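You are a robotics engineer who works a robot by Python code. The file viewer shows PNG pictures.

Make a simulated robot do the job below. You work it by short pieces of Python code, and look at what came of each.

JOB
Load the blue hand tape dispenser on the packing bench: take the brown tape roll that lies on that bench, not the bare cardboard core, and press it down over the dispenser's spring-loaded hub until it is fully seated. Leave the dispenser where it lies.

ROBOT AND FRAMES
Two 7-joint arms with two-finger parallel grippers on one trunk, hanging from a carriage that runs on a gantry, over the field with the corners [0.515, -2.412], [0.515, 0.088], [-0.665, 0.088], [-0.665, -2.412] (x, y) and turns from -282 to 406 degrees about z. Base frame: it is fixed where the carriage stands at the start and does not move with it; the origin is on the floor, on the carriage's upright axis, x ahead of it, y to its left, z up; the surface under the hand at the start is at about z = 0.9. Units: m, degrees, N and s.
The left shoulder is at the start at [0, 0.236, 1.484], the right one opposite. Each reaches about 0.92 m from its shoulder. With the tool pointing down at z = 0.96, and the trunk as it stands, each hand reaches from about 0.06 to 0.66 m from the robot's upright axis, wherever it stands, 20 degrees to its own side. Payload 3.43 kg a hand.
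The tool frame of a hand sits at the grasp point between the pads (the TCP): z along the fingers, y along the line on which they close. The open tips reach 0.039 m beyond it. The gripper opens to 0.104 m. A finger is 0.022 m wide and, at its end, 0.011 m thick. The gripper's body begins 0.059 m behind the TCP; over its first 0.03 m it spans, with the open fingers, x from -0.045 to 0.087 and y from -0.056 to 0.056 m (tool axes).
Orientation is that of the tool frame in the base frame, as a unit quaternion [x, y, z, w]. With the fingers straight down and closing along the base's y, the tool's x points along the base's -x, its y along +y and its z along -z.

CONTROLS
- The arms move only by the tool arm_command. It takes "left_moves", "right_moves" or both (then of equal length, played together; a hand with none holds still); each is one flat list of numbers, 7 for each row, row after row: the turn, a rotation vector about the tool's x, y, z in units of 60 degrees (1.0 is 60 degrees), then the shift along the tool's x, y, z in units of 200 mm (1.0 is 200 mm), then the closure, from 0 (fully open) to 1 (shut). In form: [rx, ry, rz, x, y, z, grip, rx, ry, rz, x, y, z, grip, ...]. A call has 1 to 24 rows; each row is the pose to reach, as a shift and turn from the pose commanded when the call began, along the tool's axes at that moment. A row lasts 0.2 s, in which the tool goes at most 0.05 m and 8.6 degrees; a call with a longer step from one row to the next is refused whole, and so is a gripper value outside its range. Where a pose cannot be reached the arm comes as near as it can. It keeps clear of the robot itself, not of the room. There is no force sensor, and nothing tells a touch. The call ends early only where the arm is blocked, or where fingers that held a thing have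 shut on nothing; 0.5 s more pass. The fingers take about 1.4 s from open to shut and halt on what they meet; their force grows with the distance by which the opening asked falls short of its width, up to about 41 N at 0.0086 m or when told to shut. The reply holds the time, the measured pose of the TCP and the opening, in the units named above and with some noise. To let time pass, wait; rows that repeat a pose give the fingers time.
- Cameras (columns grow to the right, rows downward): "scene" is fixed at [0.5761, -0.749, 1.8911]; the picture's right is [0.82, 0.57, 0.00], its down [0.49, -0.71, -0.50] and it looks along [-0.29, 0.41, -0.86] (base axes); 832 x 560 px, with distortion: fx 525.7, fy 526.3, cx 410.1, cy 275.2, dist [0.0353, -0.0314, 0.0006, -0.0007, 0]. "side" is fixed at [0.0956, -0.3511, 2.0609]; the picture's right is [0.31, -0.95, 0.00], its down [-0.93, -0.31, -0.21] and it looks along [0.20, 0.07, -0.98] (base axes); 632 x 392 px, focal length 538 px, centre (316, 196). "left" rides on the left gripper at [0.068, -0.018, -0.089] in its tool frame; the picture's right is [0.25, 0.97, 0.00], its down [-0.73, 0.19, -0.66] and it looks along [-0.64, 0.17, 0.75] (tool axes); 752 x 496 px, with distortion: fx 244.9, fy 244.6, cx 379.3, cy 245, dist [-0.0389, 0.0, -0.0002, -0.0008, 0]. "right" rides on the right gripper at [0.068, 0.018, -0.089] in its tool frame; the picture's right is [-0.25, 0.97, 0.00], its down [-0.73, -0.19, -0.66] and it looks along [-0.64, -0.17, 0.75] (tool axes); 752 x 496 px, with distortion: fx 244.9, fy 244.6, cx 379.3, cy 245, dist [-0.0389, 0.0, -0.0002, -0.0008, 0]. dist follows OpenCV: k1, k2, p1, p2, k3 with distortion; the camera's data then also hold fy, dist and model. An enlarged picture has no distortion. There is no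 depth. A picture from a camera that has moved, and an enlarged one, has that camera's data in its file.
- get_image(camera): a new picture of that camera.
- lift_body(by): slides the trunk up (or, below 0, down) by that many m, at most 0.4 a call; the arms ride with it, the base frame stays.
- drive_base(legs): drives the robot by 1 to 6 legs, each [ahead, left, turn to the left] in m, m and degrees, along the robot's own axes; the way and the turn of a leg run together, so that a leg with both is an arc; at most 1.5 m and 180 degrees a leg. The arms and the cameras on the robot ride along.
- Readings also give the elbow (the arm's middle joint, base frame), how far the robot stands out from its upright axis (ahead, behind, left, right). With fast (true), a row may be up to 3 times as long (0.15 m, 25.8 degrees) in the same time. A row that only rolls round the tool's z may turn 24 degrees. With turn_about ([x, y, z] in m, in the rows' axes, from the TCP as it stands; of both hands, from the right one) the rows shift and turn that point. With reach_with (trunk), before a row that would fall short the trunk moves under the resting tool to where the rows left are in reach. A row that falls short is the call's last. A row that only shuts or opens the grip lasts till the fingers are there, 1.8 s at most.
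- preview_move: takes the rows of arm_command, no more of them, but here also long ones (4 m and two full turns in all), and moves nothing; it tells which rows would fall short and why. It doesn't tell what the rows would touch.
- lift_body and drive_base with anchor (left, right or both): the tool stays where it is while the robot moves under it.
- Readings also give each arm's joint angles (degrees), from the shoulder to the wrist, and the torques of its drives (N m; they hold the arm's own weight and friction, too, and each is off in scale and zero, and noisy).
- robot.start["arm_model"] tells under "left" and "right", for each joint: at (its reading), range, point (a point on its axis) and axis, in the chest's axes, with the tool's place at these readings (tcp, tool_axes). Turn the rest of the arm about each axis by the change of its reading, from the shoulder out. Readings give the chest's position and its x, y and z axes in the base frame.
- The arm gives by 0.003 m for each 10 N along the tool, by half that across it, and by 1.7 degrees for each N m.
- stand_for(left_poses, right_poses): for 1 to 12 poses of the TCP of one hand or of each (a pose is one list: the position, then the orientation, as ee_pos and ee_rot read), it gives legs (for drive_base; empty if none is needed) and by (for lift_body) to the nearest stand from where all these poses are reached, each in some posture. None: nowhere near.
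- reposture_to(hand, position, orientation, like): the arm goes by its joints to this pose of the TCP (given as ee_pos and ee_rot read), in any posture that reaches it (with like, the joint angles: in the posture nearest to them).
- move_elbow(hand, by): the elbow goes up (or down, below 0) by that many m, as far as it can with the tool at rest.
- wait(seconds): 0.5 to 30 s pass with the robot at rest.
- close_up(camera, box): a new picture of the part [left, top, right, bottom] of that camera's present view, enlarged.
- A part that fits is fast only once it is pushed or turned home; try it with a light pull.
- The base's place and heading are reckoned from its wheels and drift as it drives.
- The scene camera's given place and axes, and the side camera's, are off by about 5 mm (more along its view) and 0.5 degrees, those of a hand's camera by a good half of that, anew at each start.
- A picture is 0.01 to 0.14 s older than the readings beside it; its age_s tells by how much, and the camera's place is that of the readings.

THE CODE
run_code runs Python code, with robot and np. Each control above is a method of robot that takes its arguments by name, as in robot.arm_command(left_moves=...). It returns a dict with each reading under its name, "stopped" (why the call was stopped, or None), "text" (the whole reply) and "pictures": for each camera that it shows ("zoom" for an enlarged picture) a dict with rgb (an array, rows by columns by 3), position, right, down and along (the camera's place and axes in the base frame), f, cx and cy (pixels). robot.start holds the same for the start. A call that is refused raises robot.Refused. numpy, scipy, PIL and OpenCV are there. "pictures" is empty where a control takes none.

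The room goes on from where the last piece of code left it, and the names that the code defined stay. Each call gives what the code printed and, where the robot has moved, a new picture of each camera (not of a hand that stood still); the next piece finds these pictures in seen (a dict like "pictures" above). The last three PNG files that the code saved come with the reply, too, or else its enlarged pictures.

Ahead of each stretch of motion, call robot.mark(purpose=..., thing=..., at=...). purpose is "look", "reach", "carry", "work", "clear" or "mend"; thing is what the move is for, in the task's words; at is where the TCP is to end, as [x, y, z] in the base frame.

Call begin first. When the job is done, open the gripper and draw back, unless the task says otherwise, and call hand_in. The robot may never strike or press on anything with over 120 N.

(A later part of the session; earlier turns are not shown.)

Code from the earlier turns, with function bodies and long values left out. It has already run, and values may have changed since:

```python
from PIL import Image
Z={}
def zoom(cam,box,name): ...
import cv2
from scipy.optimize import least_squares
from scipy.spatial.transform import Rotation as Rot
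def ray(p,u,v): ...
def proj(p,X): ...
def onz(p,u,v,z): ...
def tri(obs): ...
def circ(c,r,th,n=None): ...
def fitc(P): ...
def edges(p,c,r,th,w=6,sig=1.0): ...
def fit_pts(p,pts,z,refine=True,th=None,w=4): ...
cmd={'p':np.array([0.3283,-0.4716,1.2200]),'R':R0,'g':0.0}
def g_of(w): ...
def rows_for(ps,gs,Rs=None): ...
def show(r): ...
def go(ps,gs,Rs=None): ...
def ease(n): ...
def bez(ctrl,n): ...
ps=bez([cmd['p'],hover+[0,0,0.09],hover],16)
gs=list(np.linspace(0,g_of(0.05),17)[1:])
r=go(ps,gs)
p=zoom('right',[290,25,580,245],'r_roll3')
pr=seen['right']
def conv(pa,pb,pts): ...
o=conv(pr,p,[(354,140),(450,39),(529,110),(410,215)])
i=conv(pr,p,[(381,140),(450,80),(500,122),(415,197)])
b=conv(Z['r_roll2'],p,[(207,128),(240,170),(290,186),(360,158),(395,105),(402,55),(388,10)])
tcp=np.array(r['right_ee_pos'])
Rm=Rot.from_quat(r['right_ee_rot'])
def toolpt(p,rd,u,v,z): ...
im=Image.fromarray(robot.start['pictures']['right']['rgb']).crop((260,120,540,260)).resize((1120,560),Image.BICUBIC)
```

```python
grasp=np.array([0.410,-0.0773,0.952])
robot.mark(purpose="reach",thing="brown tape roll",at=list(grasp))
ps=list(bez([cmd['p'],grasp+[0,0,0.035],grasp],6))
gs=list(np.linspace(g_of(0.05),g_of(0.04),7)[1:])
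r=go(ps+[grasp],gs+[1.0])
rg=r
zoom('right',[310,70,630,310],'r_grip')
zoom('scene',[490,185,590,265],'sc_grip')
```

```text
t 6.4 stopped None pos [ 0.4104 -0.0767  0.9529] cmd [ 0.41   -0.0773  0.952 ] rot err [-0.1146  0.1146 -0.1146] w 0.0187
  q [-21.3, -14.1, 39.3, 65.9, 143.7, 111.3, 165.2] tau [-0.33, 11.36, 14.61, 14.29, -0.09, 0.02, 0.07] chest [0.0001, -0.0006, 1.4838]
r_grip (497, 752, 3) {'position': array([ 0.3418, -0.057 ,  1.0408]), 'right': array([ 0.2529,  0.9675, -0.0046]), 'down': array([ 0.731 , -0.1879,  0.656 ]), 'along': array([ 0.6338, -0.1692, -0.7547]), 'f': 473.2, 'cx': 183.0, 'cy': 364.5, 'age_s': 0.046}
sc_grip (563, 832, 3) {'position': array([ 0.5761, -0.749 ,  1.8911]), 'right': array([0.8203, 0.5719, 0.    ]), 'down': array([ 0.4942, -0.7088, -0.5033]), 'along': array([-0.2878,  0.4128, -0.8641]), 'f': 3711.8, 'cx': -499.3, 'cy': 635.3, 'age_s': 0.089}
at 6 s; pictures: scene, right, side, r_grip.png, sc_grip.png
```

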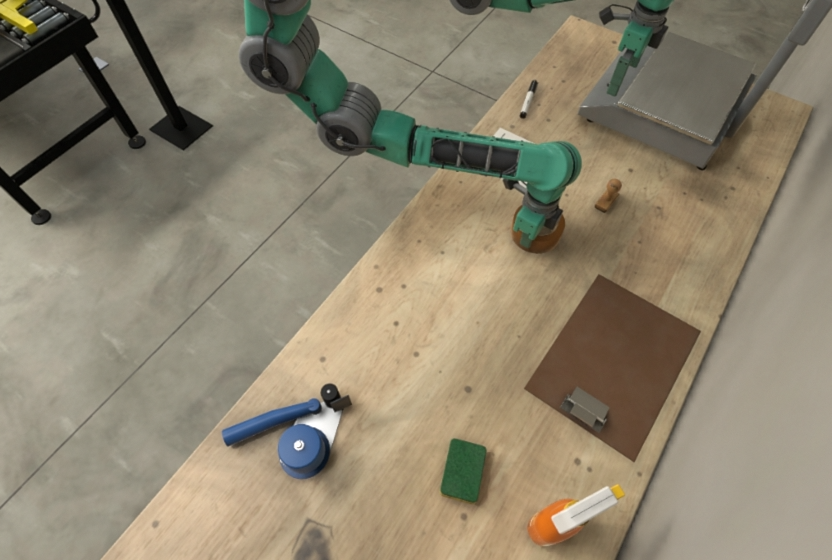

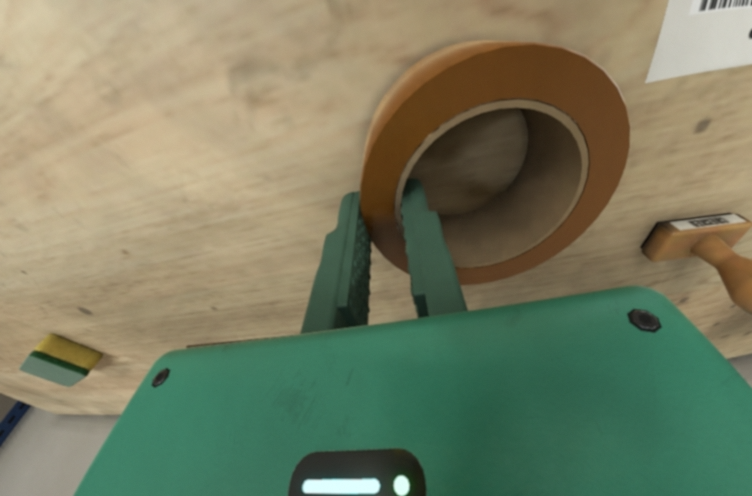

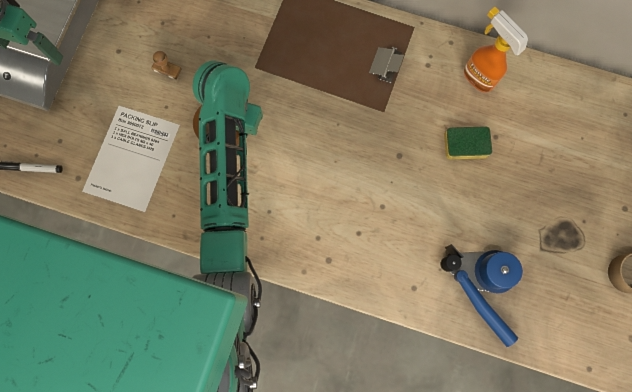

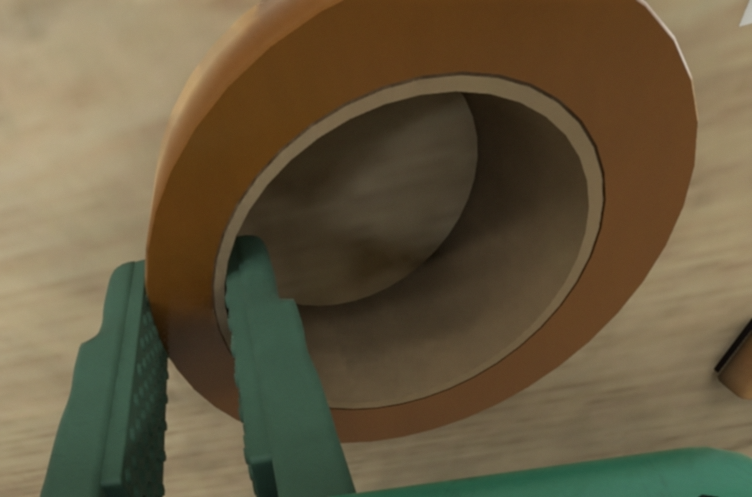

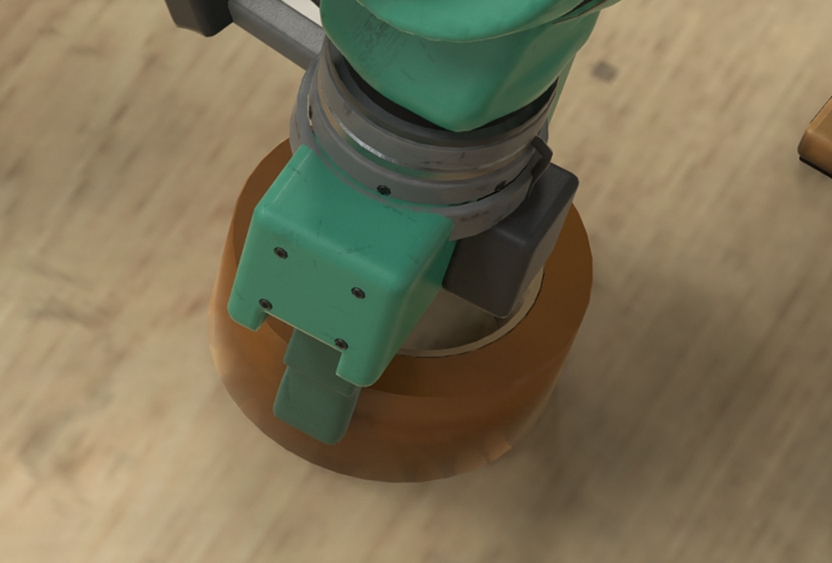

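```python
BOX=[320,25,660,300]
p=zoom('right',BOX,'r_g0')
pr=seen['right']
i_px=conv(Z['r_grip'],p,[(227,265),(280,178),(380,108),(480,93),(560,135),(587,215),(545,315),(440,388),(360,405)])
o_px=conv(Z['r_grip'],p,[(146,270),(170,365),(380,440),(540,375),(660,240),(697,130),(670,30)])
b_px=conv(Z['r_grip'],p,[(464,97),(478,150),(466,212),(430,260),(380,293),(320,307)])
for z in [0.946,0.948,0.95]:
    print(z,fit_pts(p,o_px,z,False)[:2],fit_pts(p,i_px,z,w=3)[:2],fit_pts(p,b_px,z-0.048,False)[:2])
for z in [0.02,0.024,0.028,0.032]:
    print(z,toolpt(Z['r_grip'],rg,144,261,z),toolpt(Z['r_grip'],rg,226,243,z))
```

```text
r_g0 (497, 752, 3) {'position': array([ 0.3418, -0.057 ,  1.0408]), 'right': array([ 0.2529,  0.9675, -0.0046]), 'down': array([ 0.731 , -0.1879,  0.656 ]), 'along': array([ 0.6338, -0.1692, -0.7547]), 'f': 399.4, 'cx': 169.7, 'cy': 401.0, 'age_s': 0.046}
0.946 (array([ 0.4086, -0.0258,  0.057 ]), np.float64(0.0006139826398623976)) (array([ 0.4107, -0.0248,  0.0398]), np.float64(0.000554860831503625)) (array([ 0.4101, -0.0244,  0.0385]), np.float64(0.0002221086219115988))
0.948 (array([ 0.4072, -0.0264,  0.0558]), np.float64(0.0006003040319206975)) (array([ 0.4092, -0.0254,  0.039 ]), np.float64(0.0005441126089893033)) (array([ 0.4091, -0.0249,  0.038 ]), np.float64(0.00021898889707418868))
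0.95 (array([ 0.4058, -0.0271,  0.0546]), np.float64(0.0005866491549117257)) (array([ 0.4078, -0.0261,  0.0381]), np.float64(0.0005323227421747557)) (array([ 0.4082, -0.0253,  0.0375]), np.float64(0.0002158691277667291))
0.02 [ 0.0141 -0.0053  0.02  ] [0.0138 0.0159 0.02  ]
0.024 [ 0.0121 -0.0062  0.024 ] [0.0117 0.0157 0.024 ]
0.028 [ 0.0101 -0.0071  0.028 ] [0.0097 0.0156 0.028 ]
0.032 [ 0.008 -0.008  0.032] [0.0077 0.0155 0.032 ]
at 6 s; pictures: r_g0.png
```

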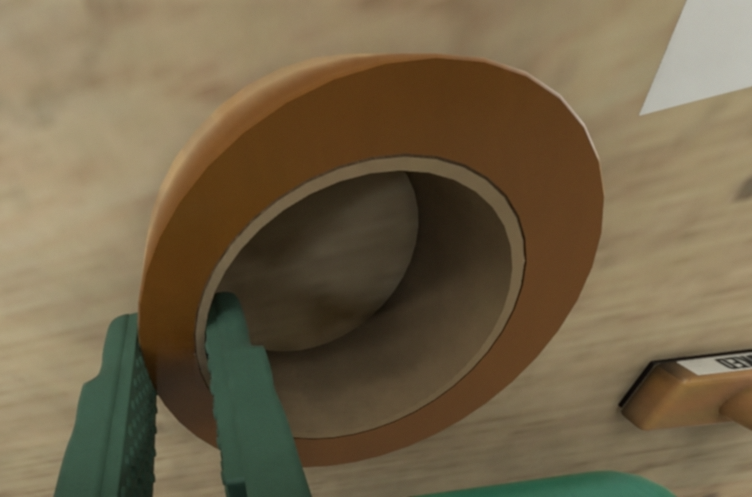

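```python
hov=np.array([0.2915,-0.743,1.032])
robot.mark(purpose="carry",thing="brown tape roll",at=[0.2915,-0.743,0.985])
ps=bez([cmd['p'],cmd['p']+[0,0,0.17],hov+[0,0,0.09],hov],24)
print(np.linalg.norm(np.diff(np.r_[[cmd['p']],ps],axis=0),axis=1).max(), ps[:,2].max())
r=go(ps,[1.0]*24)
rh=r
zoom('right',BOX,'r_h1')
zoom('scene',[235,395,365,495],'sc_h1')
zoom('side',[450,225,560,315],'sd_h1')
```

```text
0.04645215800941199 1.0918397386196297
t 11.6 stopped None pos [ 0.2908 -0.7415  1.033 ] cmd [ 0.2915 -0.743   1.032 ] rot err [-0.1146  0.      0.    ] w 0.0187
  q [60.1, 19.1, 34.9, 38.0, 143.4, 112.1, 83.3] tau [-0.47, 19.81, 17.56, 15.14, 0.15, 0.06, 0.07] chest [0.0014, -0.0001, 1.4884]
r_h1 (497, 752, 3) {'position': array([ 0.2214, -0.7238,  1.1201]), 'right': array([ 0.2531,  0.9675, -0.0021]), 'down': array([ 0.7286, -0.1892,  0.6583]), 'along': array([ 0.6365, -0.168 , -0.7528]), 'f': 399.4, 'cx': 169.7, 'cy': 401.0, 'age_s': 0.016}
sc_h1 (563, 832, 3) {'position': array([ 0.5761, -0.749 ,  1.8911]), 'right': array([0.8203, 0.5719, 0.    ]), 'down': array([ 0.4942, -0.7088, -0.5033]), 'along': array([-0.2878,  0.4128, -0.8641]), 'f': 2981.7, 'cx': 1036.5, 'cy': -674.6, 'age_s': 0.093}
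sd_h1 (392, 632, 3) {'position': array([ 0.0956, -0.3511,  2.0609]), 'right': array([ 0.3133, -0.9497,  0.    ]), 'down': array([-0.9287, -0.3063, -0.2089]), 'along': array([ 0.1984,  0.0654, -0.9779]), 'f': 2341.9, 'cx': -507.2, 'cy': -126.3, 'age_s': 0.061}
at 12 s; pictures: scene, right, side, r_h1.png, sc_h1.png, sd_h1.png
```

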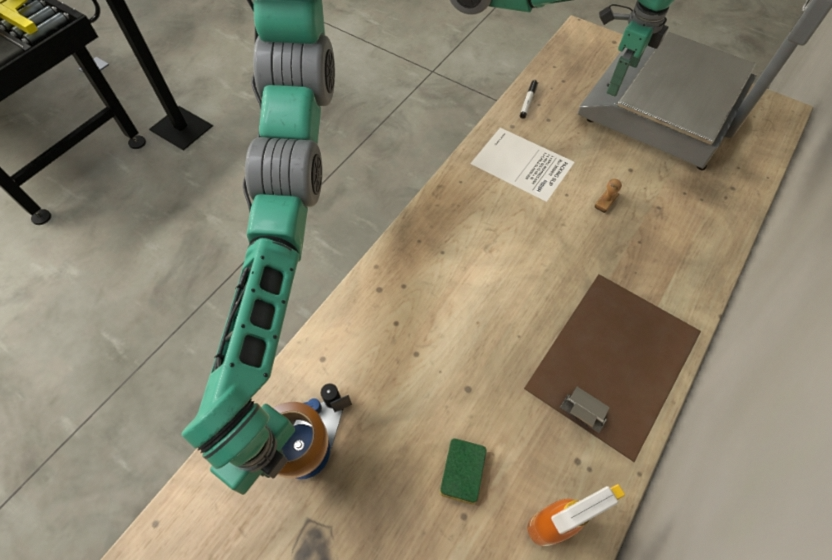

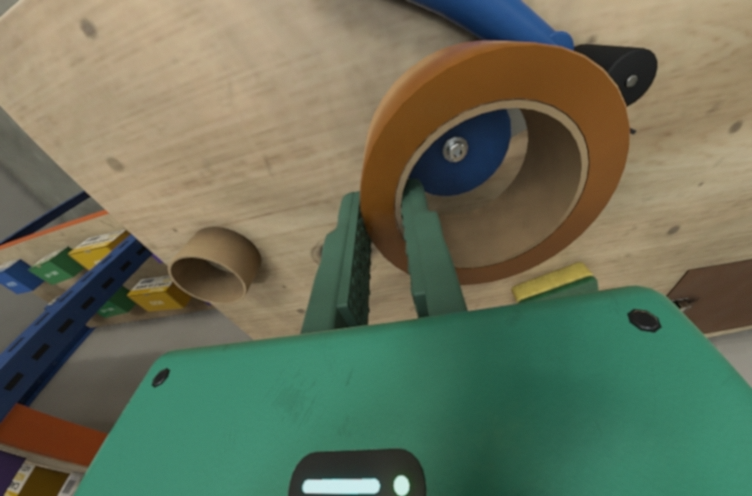

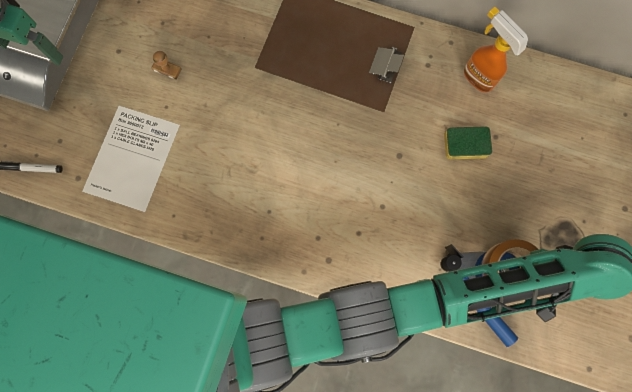

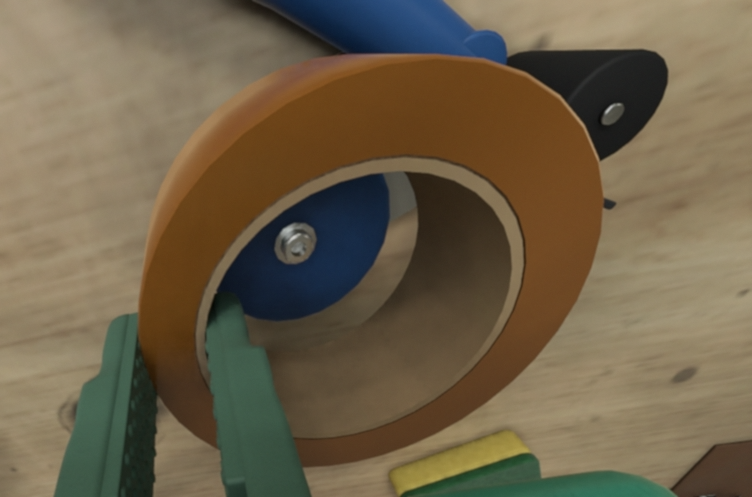

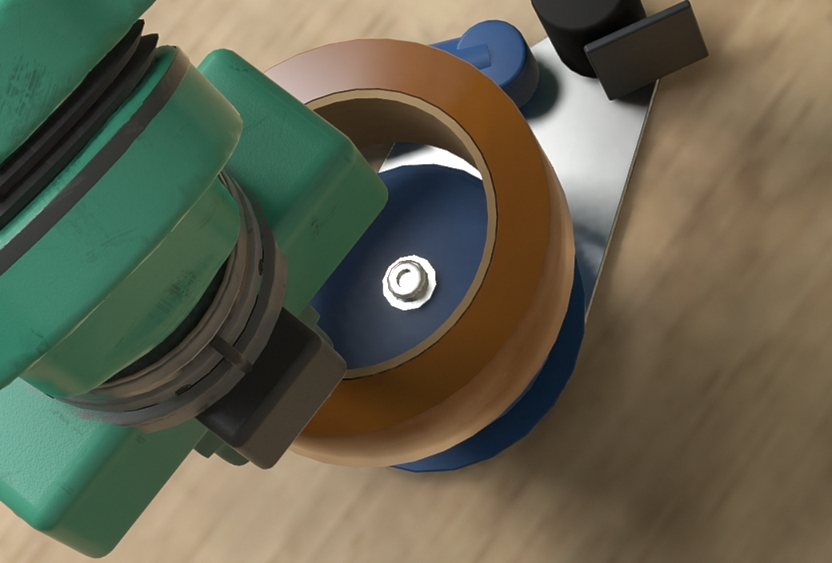

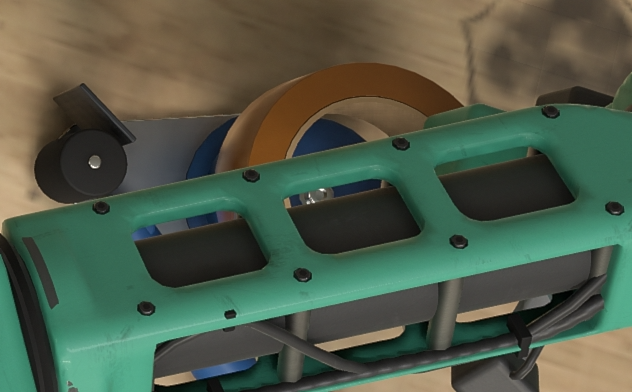

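```python
p=zoom('right',[395,95,545,225],'r_h1b')
ph=Z['r_h1']
hub_px=conv(ph,p,[(385,180),(389,212),(377,258),(343,300),(295,319),(255,318)])
b_px=conv(Z['r_g0'],Z['r_g0'],conv(Z['r_grip'],Z['r_g0'],[(464,97),(478,150),(466,212),(430,260),(380,293),(320,307)]))
b_px=conv(ph,p,b_px)
def arcfit(p,pts,z,w=6,n=60,rfix=None):
    P=np.array([onz(p,u,v,z) for u,v in pts]);x,e=fitc(P)
    a=np.unwrap(np.arctan2(P[:,1]-x[1],P[:,0]-x[0]))
    E=edges(p,[x[0],x[1],z],x[2],np.linspace(a.min(),a.max(),n),w,1.5)
    return E
def cf(p,E,z,rfix=None):
    P=np.array([onz(p,u,v,z) for u,v in E]);x,e=fitc(P)
    if rfix:
        s=least_squares(lambda c:np.hypot(P[:,0]-c[0],P[:,1]-c[1])-rfix,x[:2],loss='soft_l1',f_scale=0.0002)
        return x,round(e,5),s.x
    return x,round(e,5)
Eh=arcfit(p,hub_px,0.954);Eb=arcfit(p,b_px,0.979)
for z in [0.950,0.952,0.954,0.956]:
    print('hand hub',z,cf(p,Eh,z,0.0371),onz(ph,295.5,243,z+0.001))
for z in [0.978,0.98]:
    print('hand bore bottom',z,cf(p,Eb,z,0.0381))
ps_=Z['sc_h1']
Ei=arcfit(ps_,[(315,111),(370,98),(440,120),(480,175),(487,235),(460,305),(410,352),(350,371)],1.026,w=3)
Eo=arcfit(ps_,[(275,66),(370,38),(450,55),(520,112)],1.026,w=4)
for z in [1.024,1.026,1.028]: print('scene roll top',z,cf(ps_,Ei,z,0.0382),cf(ps_,Eo,z,0.056))
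for z in [0.949,0.951,0.953]: print('scene hub',z,onz(ps_,409.5,282,z+0.001))
pd=Z['sd_h1']
Eo2=arcfit(pd,[(252,160),(280,102),(320,72),(370,63),(420,74),(460,103)],1.026,w=3)
for z in [1.024,1.026,1.028]: print('side roll top',z,cf(pd,Eo2,z,0.056))
for z in [0.949,0.951,0.953]: print('side hub',z,onz(Z['sd_hub'],349.5,195,z+0.001))
print('hand stereo', tri([(Z['r_hub'],335,306),(ph,295.5,243)]), tri([(Z['r_disp'],520,200),(ph,612,114)]))
im=p['rgb'].copy()
for u,v in np.r_[Eh,Eb]: cv2.circle(im,(int(round(u)),int(round(v))),1,(255,0,0),-1)
Image.fromarray(im).save('dbg.png')
```

```text
r_h1b (497, 752, 3) {'position': array([ 0.2214, -0.7238,  1.1201]), 'right': array([ 0.2531,  0.9675, -0.0021]), 'down': array([ 0.7286, -0.1892,  0.6583]), 'along': array([ 0.6365, -0.168 , -0.7528]), 'f': 897.2, 'cx': 32.2, 'cy': 570.4, 'age_s': 0.016}
hand hub 0.95 (array([ 0.292 , -0.6891,  0.0379]), np.float64(0.0001), array([ 0.2928, -0.6885])) [ 0.2928 -0.6885  0.951 ]
hand hub 0.952 (array([ 0.2912, -0.6895,  0.0374]), np.float64(0.0001), array([ 0.2915, -0.6892])) [ 0.2919 -0.6889  0.953 ]
hand hub 0.954 (array([ 0.2903, -0.6899,  0.037 ]), np.float64(0.0001), array([ 0.2902, -0.69  ])) [ 0.2911 -0.6893  0.955 ]
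hand hub 0.956 (array([ 0.2895, -0.6903,  0.0365]), np.float64(0.0001), array([ 0.289 , -0.6908])) [ 0.2902 -0.6898  0.957 ]
hand bore bottom 0.978 (array([ 0.2893, -0.6917,  0.0384]), np.float64(0.00027), array([ 0.2894, -0.6914]))
hand bore bottom 0.98 (array([ 0.2883, -0.6921,  0.0378]), np.float64(0.00027), array([ 0.2881, -0.6924]))
scene roll top 1.024 (array([ 0.2982, -0.6922,  0.0382]), np.float64(0.00012), array([ 0.2982, -0.6922])) (array([ 0.2989, -0.6928,  0.0567]), np.float64(0.00023), array([ 0.2986, -0.6921]))
scene roll top 1.026 (array([ 0.2989, -0.6923,  0.0381]), np.float64(0.00012), array([ 0.2988, -0.6924])) (array([ 0.2995, -0.6929,  0.0566]), np.float64(0.00023), array([ 0.2993, -0.6923]))
scene roll top 1.028 (array([ 0.2995, -0.6925,  0.038 ]), np.float64(0.00012), array([ 0.2994, -0.6927])) (array([ 0.3002, -0.693 ,  0.0565]), np.float64(0.00023), array([ 0.3   , -0.6926]))
scene hub 0.949 [ 0.2992 -0.6892  0.95  ]
scene hub 0.951 [ 0.2998 -0.6894  0.952 ]
scene hub 0.953 [ 0.3004 -0.6895  0.954 ]
side roll top 1.024 (array([ 0.2937, -0.6944,  0.0552]), np.float64(0.00015), array([ 0.2929, -0.6949]))
side roll top 1.026 (array([ 0.2933, -0.6937,  0.0551]), np.float64(0.00015), array([ 0.2924, -0.6943]))
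side roll top 1.028 (array([ 0.2929, -0.6931,  0.055 ]), np.float64(0.00015), array([ 0.2919, -0.6937]))
side hub 0.949 [ 0.2954 -0.694   0.95  ]
side hub 0.951 [ 0.295  -0.6934  0.952 ]
side hub 0.953 [ 0.2947 -0.6928  0.954 ]
hand stereo (array([ 0.2897, -0.6902,  0.9589]), [0.0002, 0.0002]) (array([ 0.2729, -0.5881,  0.9597]), [0.0001, 0.0001])
at 12 s; pictures: r_h1b.png, dbg.png
```

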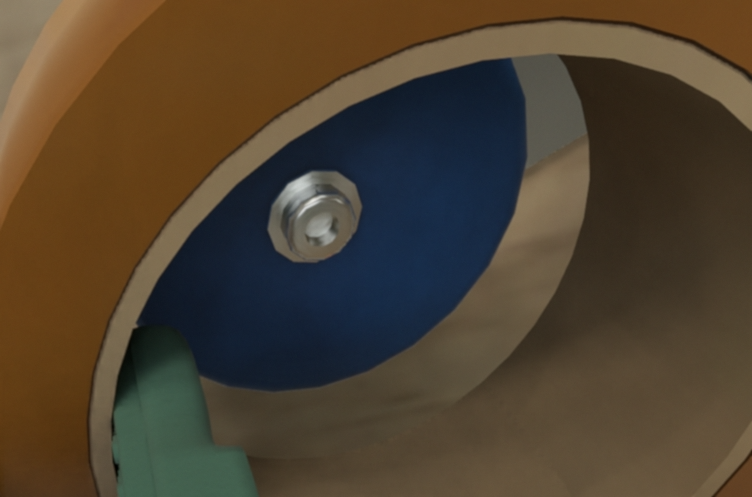

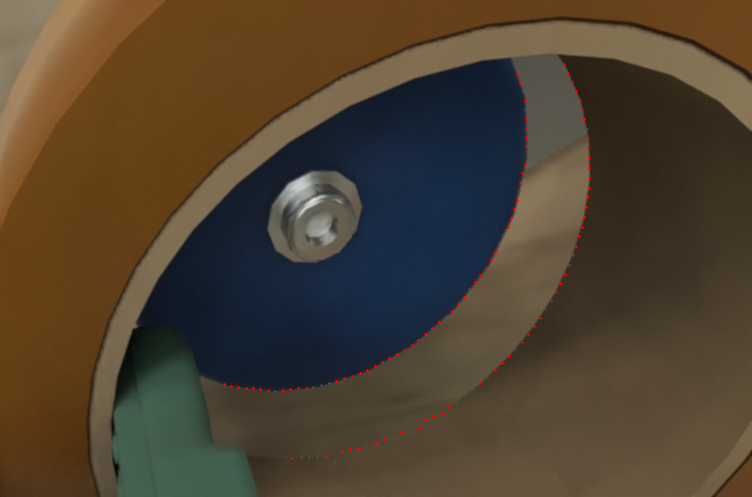

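```python
tg=cmd['p']+[0.0014,0.0024,-0.019]
r=go(bez([cmd['p'],tg],4),[1.0]*4)
p2=zoom('right',[395,95,545,225],'r_h2b')
s2=zoom('scene',[235,395,365,495],'sc_h2')
dz=r['right_ee_pos'][2]-rh['right_ee_pos'][2]
Ph=np.array([onz(Z['r_h1b'],u,v,0.954) for u,v in Eh])
Eh2=arcfit(p2,proj(p2,Ph)[3:-3],0.954,w=6)
print(dz,'hub',cf(p2,Eh2,0.954,0.0371),'bore',cf(p2,Eb,0.979+p2['position'][2]-Z['r_h1b']['position'][2],0.0381))
Pi=np.array([onz(Z['sc_h1'],u,v,1.025) for u,v in Ei])+[0.0014,0.0024,dz]
Ei2=arcfit(s2,proj(s2,Pi),1.025+dz,w=3)
print('scene roll',cf(s2,Ei2,1.025+dz,0.0382))
```

```text
t 12.7 stopped None pos [ 0.2932 -0.7395  1.0118] cmd [ 0.2929 -0.7406  1.013 ] rot err [-0.2292  0.      0.    ] w 0.0187
  q [59.8, 20.1, 32.2, 37.3, 145.1, 108.7, 85.3] tau [-0.42, 19.96, 17.33, 14.95, 0.13, 0.11, 0.1] chest [0.0015, 0.0, 1.4884]
r_h2b (497, 752, 3) {'position': array([ 0.2249, -0.7212,  1.1008]), 'right': array([ 0.2539,  0.9673, -0.0018]), 'down': array([ 0.7283, -0.19  ,  0.6584]), 'along': array([ 0.6366, -0.1685, -0.7526]), 'f': 897.2, 'cx': 32.2, 'cy': 570.4, 'age_s': 0.046}
sc_h2 (563, 832, 3) {'position': array([ 0.5761, -0.749 ,  1.8911]), 'right': array([0.8203, 0.5719, 0.    ]), 'down': array([ 0.4942, -0.7088, -0.5033]), 'along': array([-0.2878,  0.4128, -0.8641]), 'f': 2981.7, 'cx': 1036.5, 'cy': -674.6, 'age_s': 0.057}
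-0.021199999999999886 hub (array([ 0.2913, -0.6896,  0.0374]), np.float64(5e-05), array([ 0.2916, -0.6894])) bore (array([ 0.2924, -0.6893,  0.0381]), np.float64(0.00027), array([ 0.2924, -0.6893]))
scene roll (array([ 0.3006, -0.6899,  0.0382]), np.float64(0.00016), array([ 0.3006, -0.6899]))
at 13 s; pictures: scene, right, side, r_h2b.png, sc_h2.png
```

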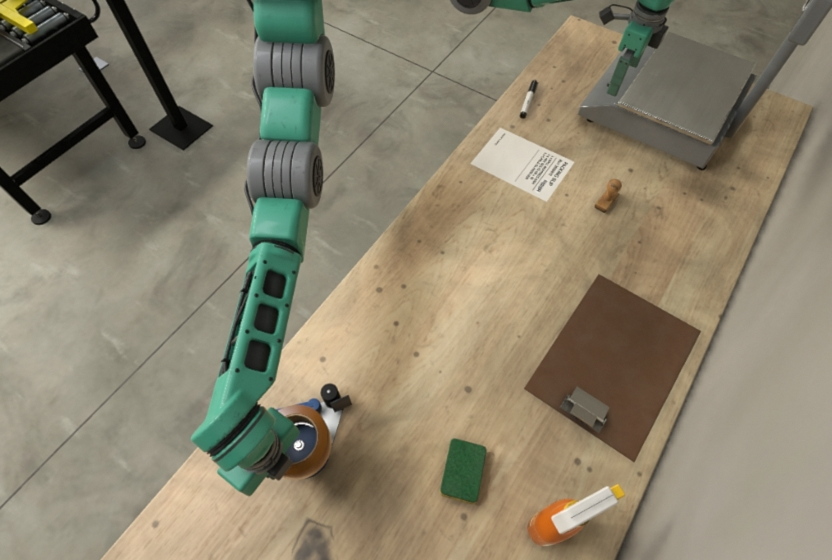

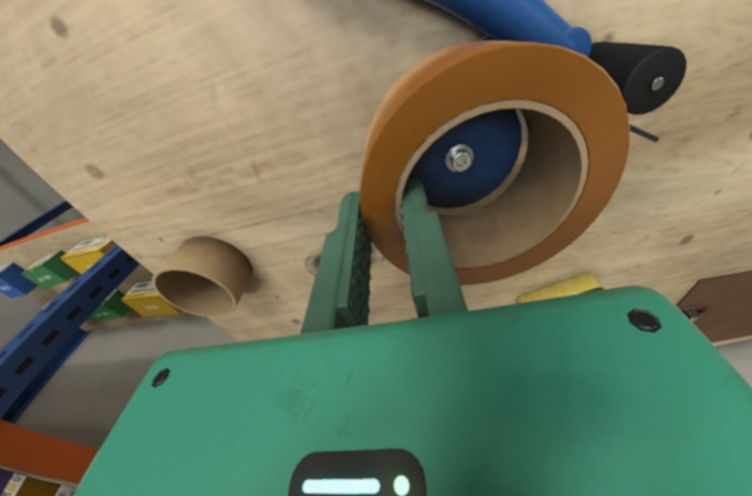

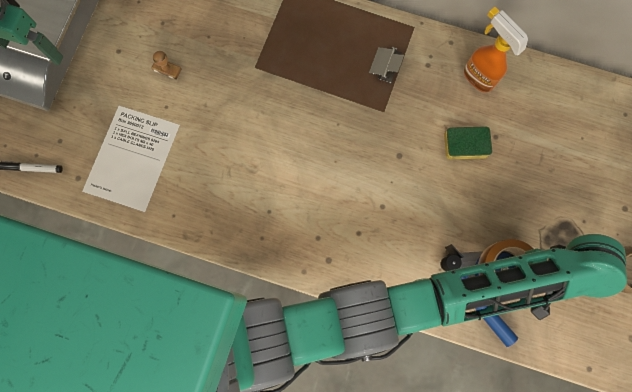

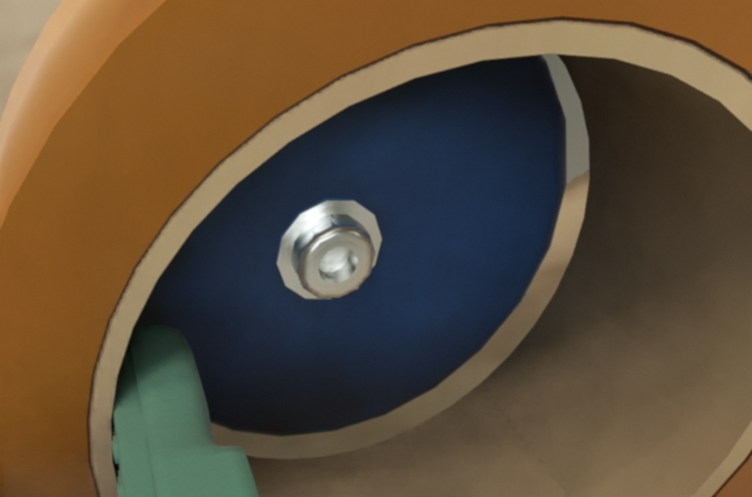

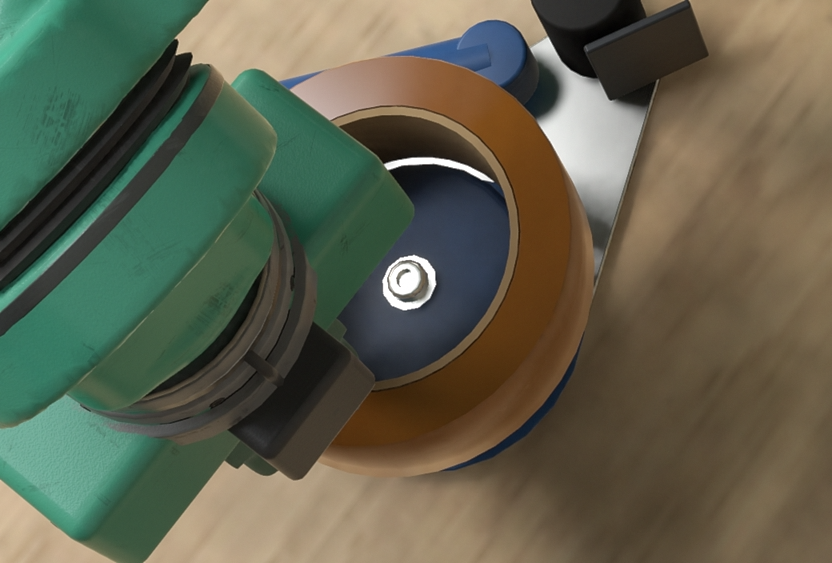

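```python
tg=cmd['p']+[-0.0006,0.0,-0.028]
robot.mark(purpose="work",thing="brown tape roll onto the dispenser's hub",at=list(tg))
r=go(bez([cmd['p'],cmd['p']+[-0.0008,0,-0.002],tg+[0,0,0.02],tg],7),[1.0]*7)
p3=zoom('right',BOX,'r_h3')
s3=zoom('scene',[235,395,365,495],'sc_h3')
zoom('side',[450,225,560,315],'sd_h3')
```

```text
t 14.4 stopped None pos [ 0.2926 -0.7414  0.985 ] cmd [ 0.2923 -0.7406  0.985 ] rot err [ 0.1146 -0.1146  0.    ] w 0.0187
  q [60.0, 22.6, 27.9, 35.3, 147.6, 103.8, 87.5] tau [0.29, 18.16, 15.23, 13.06, -0.13, -0.29, 0.05] chest [0.0016, -0.0002, 1.4885]
r_h3 (497, 752, 3) {'position': array([ 0.2229, -0.7216,  1.0745]), 'right': array([0.2529, 0.9675, 0.0014]), 'down': array([ 0.7288, -0.1915,  0.6574]), 'along': array([ 0.6363, -0.1653, -0.7536]), 'f': 399.4, 'cx': 169.7, 'cy': 401.0, 'age_s': 0.042}
sc_h3 (563, 832, 3) {'position': array([ 0.5761, -0.749 ,  1.8911]), 'right': array([0.8203, 0.5719, 0.    ]), 'down': array([ 0.4942, -0.7088, -0.5033]), 'along': array([-0.2878,  0.4128, -0.8641]), 'f': 2981.7, 'cx': 1036.5, 'cy': -674.6, 'age_s': 0.086}
sd_h3 (392, 632, 3) {'position': array([ 0.0956, -0.3511,  2.0609]), 'right': array([ 0.3133, -0.9497,  0.    ]), 'down': array([-0.9287, -0.3063, -0.2089]), 'along': array([ 0.1984,  0.0654, -0.9779]), 'f': 2341.9, 'cx': -507.2, 'cy': -126.3, 'age_s': 0.054}
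at 14 s; pictures: scene, right, side, r_h3.png, sc_h3.png, sd_h3.png
```

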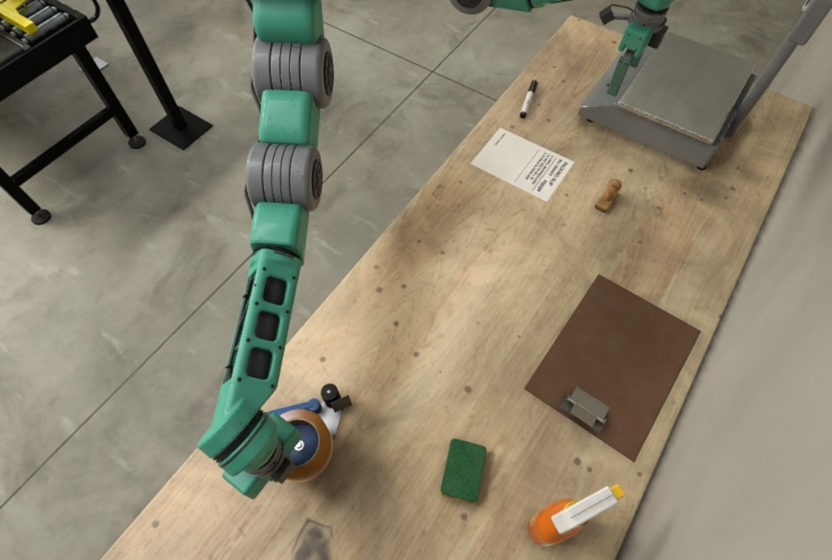

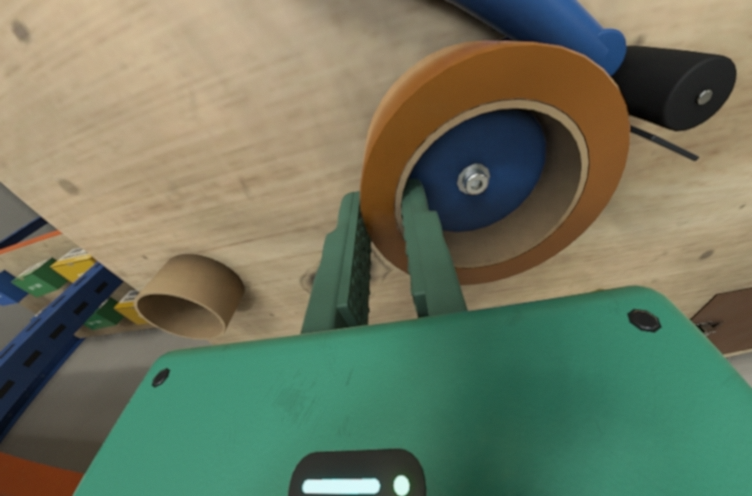

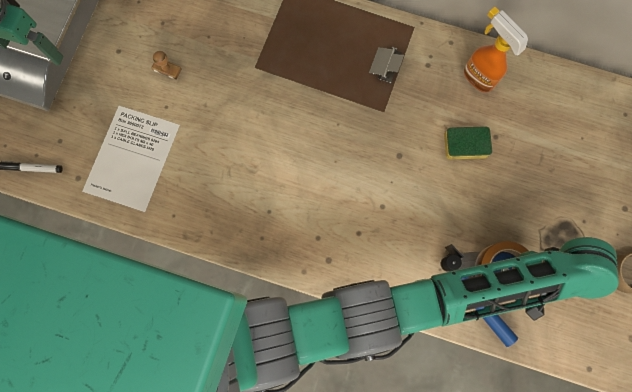

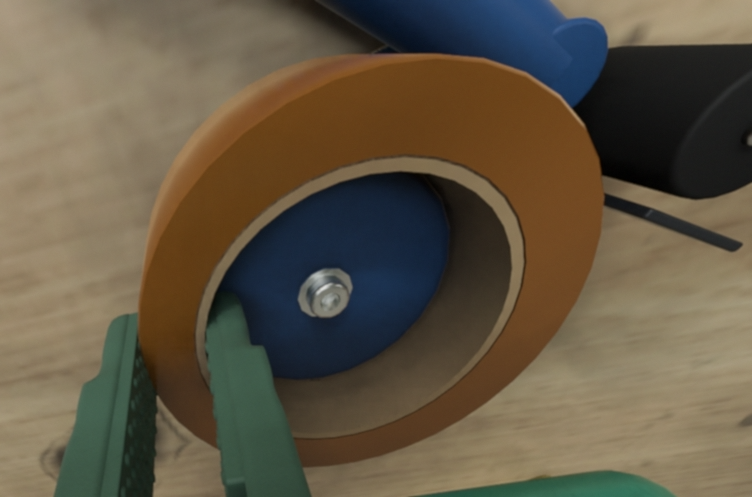

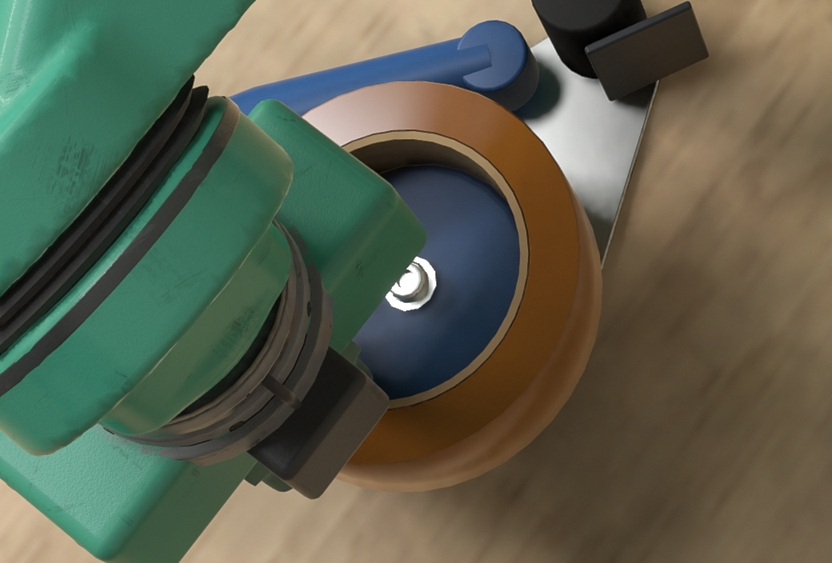

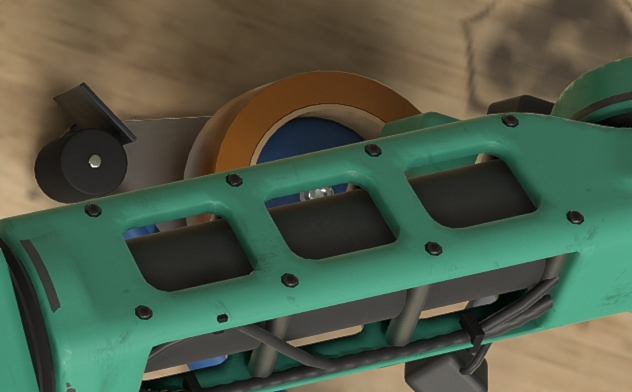

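```python
over=np.array([0.2922,-0.6942,1.028])
robot.mark(purpose="reach",thing="top face of the brown tape roll",at=[0.2922,-0.6942,1.016])
p0=cmd['p'].copy()
ps=[p0]+list(bez([p0,p0+[0,0,0.05],over+[0,-0.03,0.012],over],8))
ws=[0.028,0.031,0.038,0.05,0.064,0.076,0.082,0.082,0.082]
print(np.c_[np.array(ps),ws])
r=go(ps,[g_of(w) for w in ws])
ro=r
p4=zoom('right',[240,70,530,290],'r_h4')
s4=zoom('scene',[235,395,365,495],'sc_h4')
```

```text
[[ 0.2923 -0.7406  0.985   0.028 ]
 [ 0.2923 -0.7406  0.9886  0.031 ]
 [ 0.2923 -0.7402  0.9981  0.038 ]
 [ 0.2923 -0.7383  1.0114  0.05  ]
 [ 0.2923 -0.7327  1.0255  0.064 ]
 [ 0.2922 -0.7199  1.0333  0.076 ]
 [ 0.2922 -0.7066  1.0321  0.082 ]
 [ 0.2922 -0.6976  1.0293  0.082 ]
 [ 0.2922 -0.6942  1.028   0.082 ]]
t 17.2 stopped None pos [ 0.2931 -0.6927  1.0293] cmd [ 0.2922 -0.6942  1.028 ] rot err [ 0.      0.     -0.1146] w 0.0821
  q [57.4, 7.1, 40.6, 47.5, 140.8, 117.0, 83.5] tau [-0.07, 17.27, 15.59, 13.37, -0.06, 0.12, 0.03] chest [0.0016, -0.0002, 1.4885]
r_h4 (497, 752, 3) {'position': array([ 0.2246, -0.6748,  1.117 ]), 'right': array([ 0.2539,  0.9672, -0.0021]), 'down': array([ 0.7286, -0.1898,  0.6582]), 'along': array([ 0.6362, -0.1687, -0.7529]), 'f': 533.8, 'cx': 361.8, 'cy': 396.8, 'age_s': 0.035}
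sc_h4 (563, 832, 3) {'position': array([ 0.5761, -0.749 ,  1.8911]), 'right': array([0.8203, 0.5719, 0.    ]), 'down': array([ 0.4942, -0.7088, -0.5033]), 'along': array([-0.2878,  0.4128, -0.8641]), 'f': 2981.7, 'cx': 1036.5, 'cy': -674.6, 'age_s': 0.078}
at 17 s; pictures: scene, right, side, r_h4.png, sc_h4.png
```

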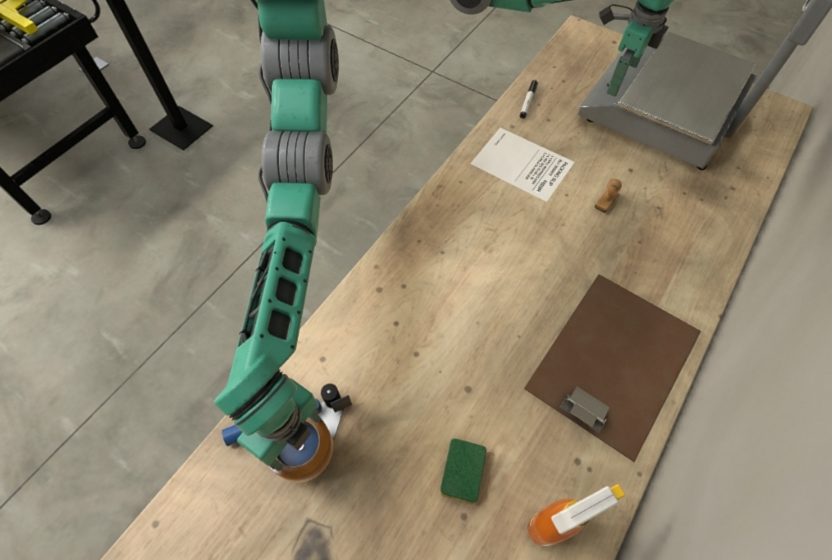

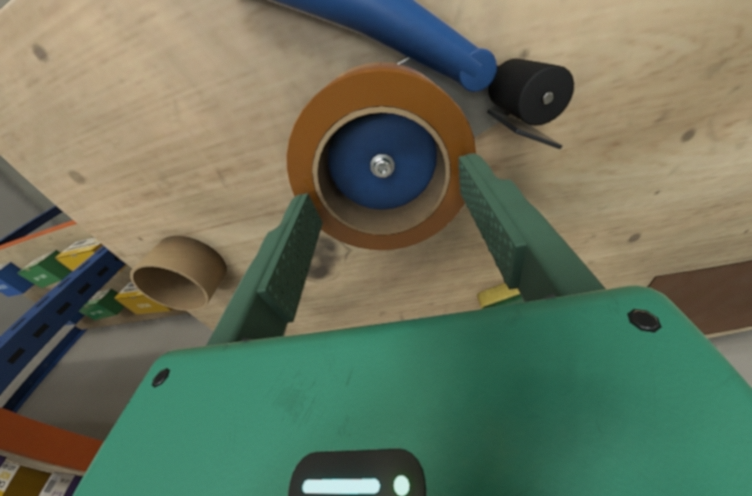

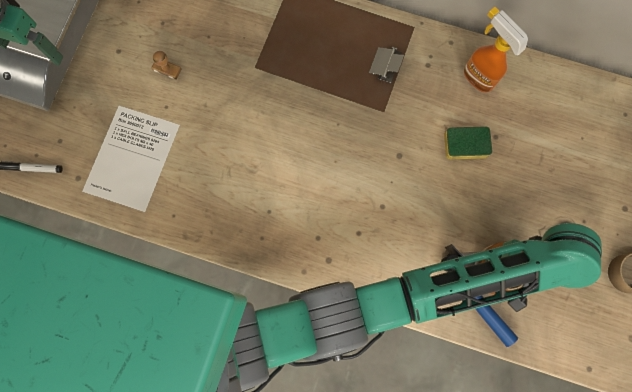

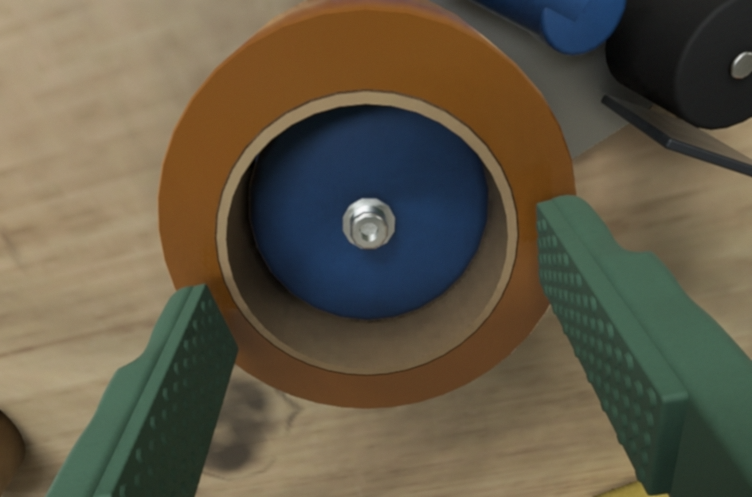

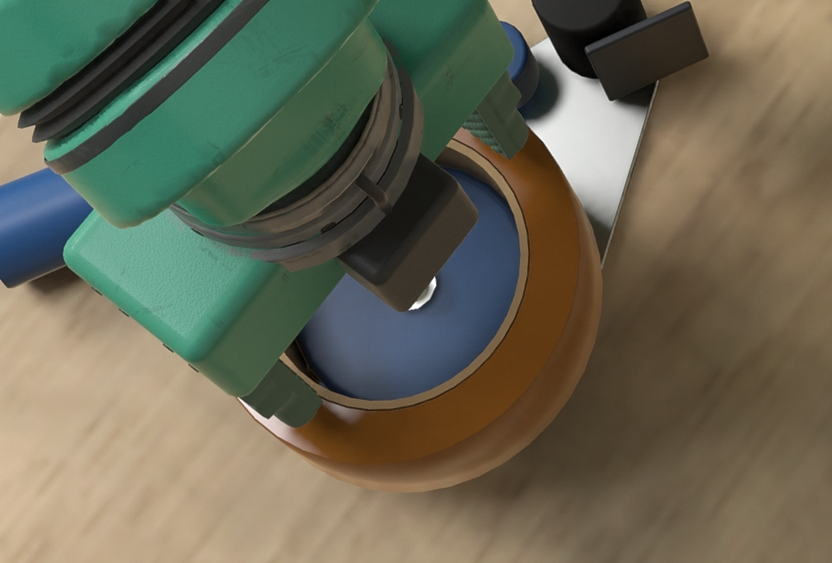

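```python
for z in [0.976,0.978,0.98]:
    print(z,fit_pts(p4,[(159,215),(365,406),(576,200),(370,5),(250,378),(500,358)],z,False)[:2],fit_pts(p4,[(227,230),(365,104),(507,225),(368,367)],z,w=3)[:2])
tcp=np.array(ro['right_ee_pos']);Rm=Rot.from_quat(ro['right_ee_rot'])
for uv in [(206,285),(238,349),(537,205),(540,275)]:
    t=toolpt(p4,ro,*uv,0.036);print(t,tcp+Rm.apply(t))
```

```text
0.976 (array([ 0.2924, -0.6917,  0.0578]), np.float64(0.000807813517393766)) (array([ 0.2933, -0.6918,  0.0396]), np.float64(0.0002571671217503676))
0.978 (array([ 0.2914, -0.6914,  0.0569]), np.float64(0.000796008125788143)) (array([ 0.2923, -0.6916,  0.0391]), np.float64(0.0002535133393019523))
0.98 (array([ 0.2905, -0.6912,  0.0561]), np.float64(0.0007842022276253656)) (array([ 0.2913, -0.6913,  0.0385]), np.float64(0.00024985917257478645))
[ 0.0115 -0.0393  0.036 ] [ 0.2815 -0.7319  0.9933]
[-0.0096 -0.0394  0.036 ] [ 0.3027 -0.7321  0.9933]
[0.0114 0.045  0.036 ] [ 0.2818 -0.6477  0.9933]
[-0.0073  0.0449  0.036 ] [ 0.3005 -0.6478  0.9933]
at 17 s; pictures: none, as the robot has not moved
```

```python
tg=np.array([0.2916,-0.6950,0.983])
robot.mark(purpose="work",thing="brown tape roll, pressed down over the hub",at=[0.2916,-0.695,0.989])
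r=go(bez([cmd['p'],[tg[0],tg[1],1.022],[tg[0],tg[1],1.015],tg],10),[g_of(0.082)]*10)
p5=zoom('right',[240,70,530,290],'r_h5')
s5=zoom('scene',[235,395,365,495],'sc_h5')
```

```text
t 19.4 stopped None pos [ 0.2922 -0.6952  0.9888] cmd [ 0.2916 -0.695   0.983 ] rot err [ 0.      0.     -0.1146] w 0.081
  q [57.5, 9.8, 34.9, 45.3, 144.7, 109.5, 87.3] tau [0.27, 12.85, 10.39, 8.4, 0.08, -0.93, 0.1] chest [0.0014, -0.0004, 1.4887]
r_h5 (497, 752, 3) {'position': array([ 0.2241, -0.6771,  1.0784]), 'right': array([ 0.2553,  0.9669, -0.0016]), 'down': array([ 0.7303, -0.1918,  0.6557]), 'along': array([ 0.6337, -0.1686, -0.7551]), 'f': 533.8, 'cx': 361.8, 'cy': 396.8, 'age_s': 0.029}
sc_h5 (563, 832, 3) {'position': array([ 0.5761, -0.749 ,  1.8911]), 'right': array([0.8203, 0.5719, 0.    ]), 'down': array([ 0.4942, -0.7088, -0.5033]), 'along': array([-0.2878,  0.4128, -0.8641]), 'f': 2981.7, 'cx': 1036.5, 'cy': -674.6, 'age_s': 0.073}
at 19 s; pictures: scene, right, side, r_h5.png, sc_h5.png
```

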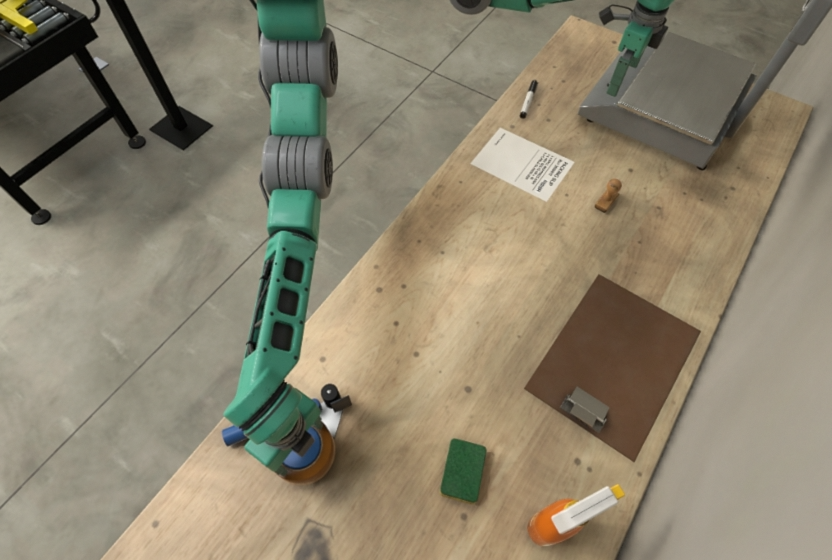

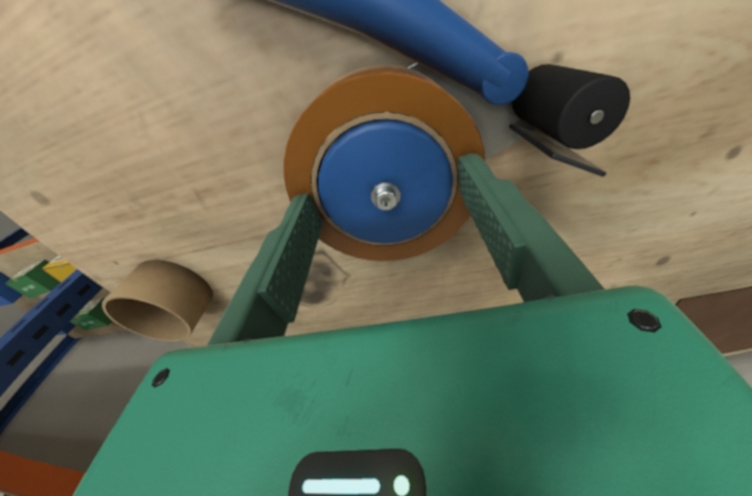

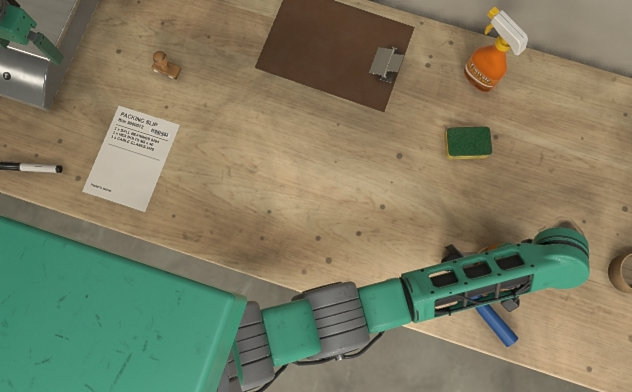

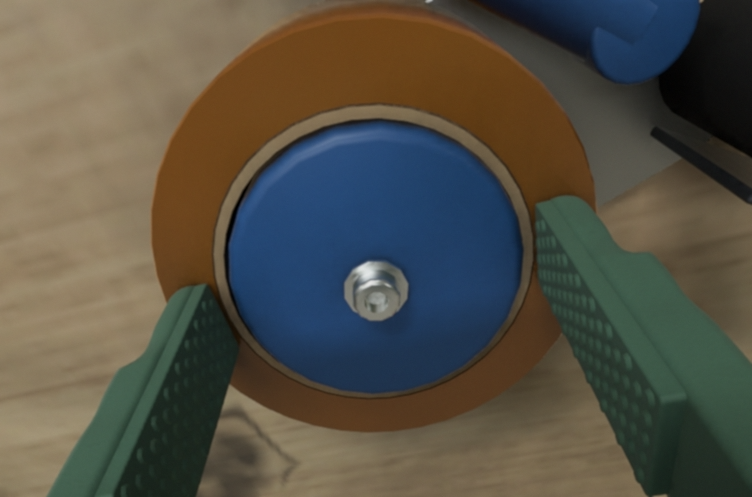

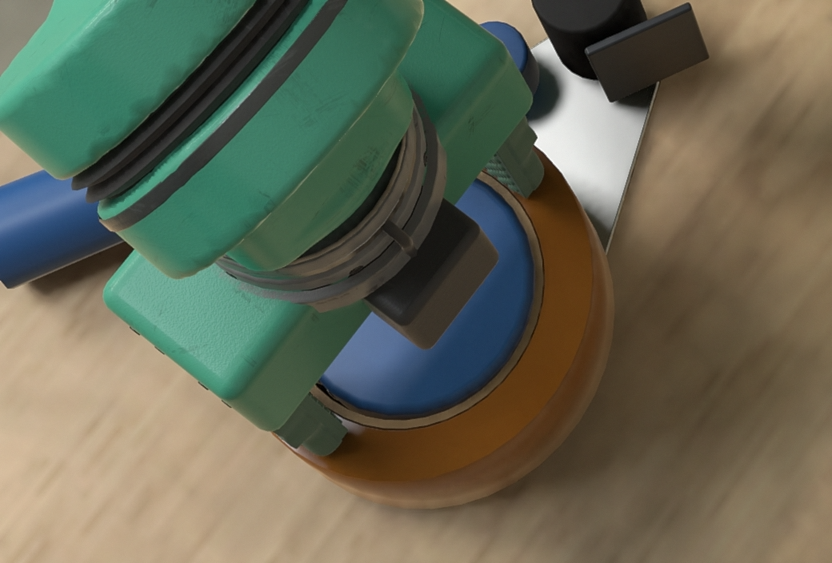

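```python
tg=cmd['p']+[0,0,-0.005]
r=go(bez([cmd['p'],tg],2),[g_of(0.082)]*2)
p6=zoom('right',[240,70,530,290],'r_h6')
s6=zoom('scene',[235,395,365,495],'sc_h6')
```

```text
t 20.0 stopped None pos [ 0.2937 -0.6977  0.9902] cmd [ 0.2916 -0.695   0.978 ] rot err [ 0.      0.     -0.1146] w 0.081
  q [57.5, 10.5, 34.5, 44.8, 144.9, 109.3, 87.5] tau [-0.33, 9.24, 8.25, 6.58, 0.01, -1.44, 0.08] chest [0.0002, -0.0012, 1.4878]
r_h6 (497, 752, 3) {'position': array([ 0.226 , -0.6781,  1.0777]), 'right': array([ 0.2548,  0.967 , -0.0006]), 'down': array([ 0.7286, -0.1916,  0.6575]), 'along': array([ 0.6357, -0.168 , -0.7534]), 'f': 533.8, 'cx': 361.8, 'cy': 396.8, 'age_s': 0.027}
sc_h6 (563, 832, 3) {'position': array([ 0.5761, -0.749 ,  1.8911]), 'right': array([0.8203, 0.5719, 0.    ]), 'down': array([ 0.4942, -0.7088, -0.5033]), 'along': array([-0.2878,  0.4128, -0.8641]), 'f': 2981.7, 'cx': 1036.5, 'cy': -674.6, 'age_s': 0.071}
at 20 s; pictures: scene, side, r_h6.png, sc_h6.png
```

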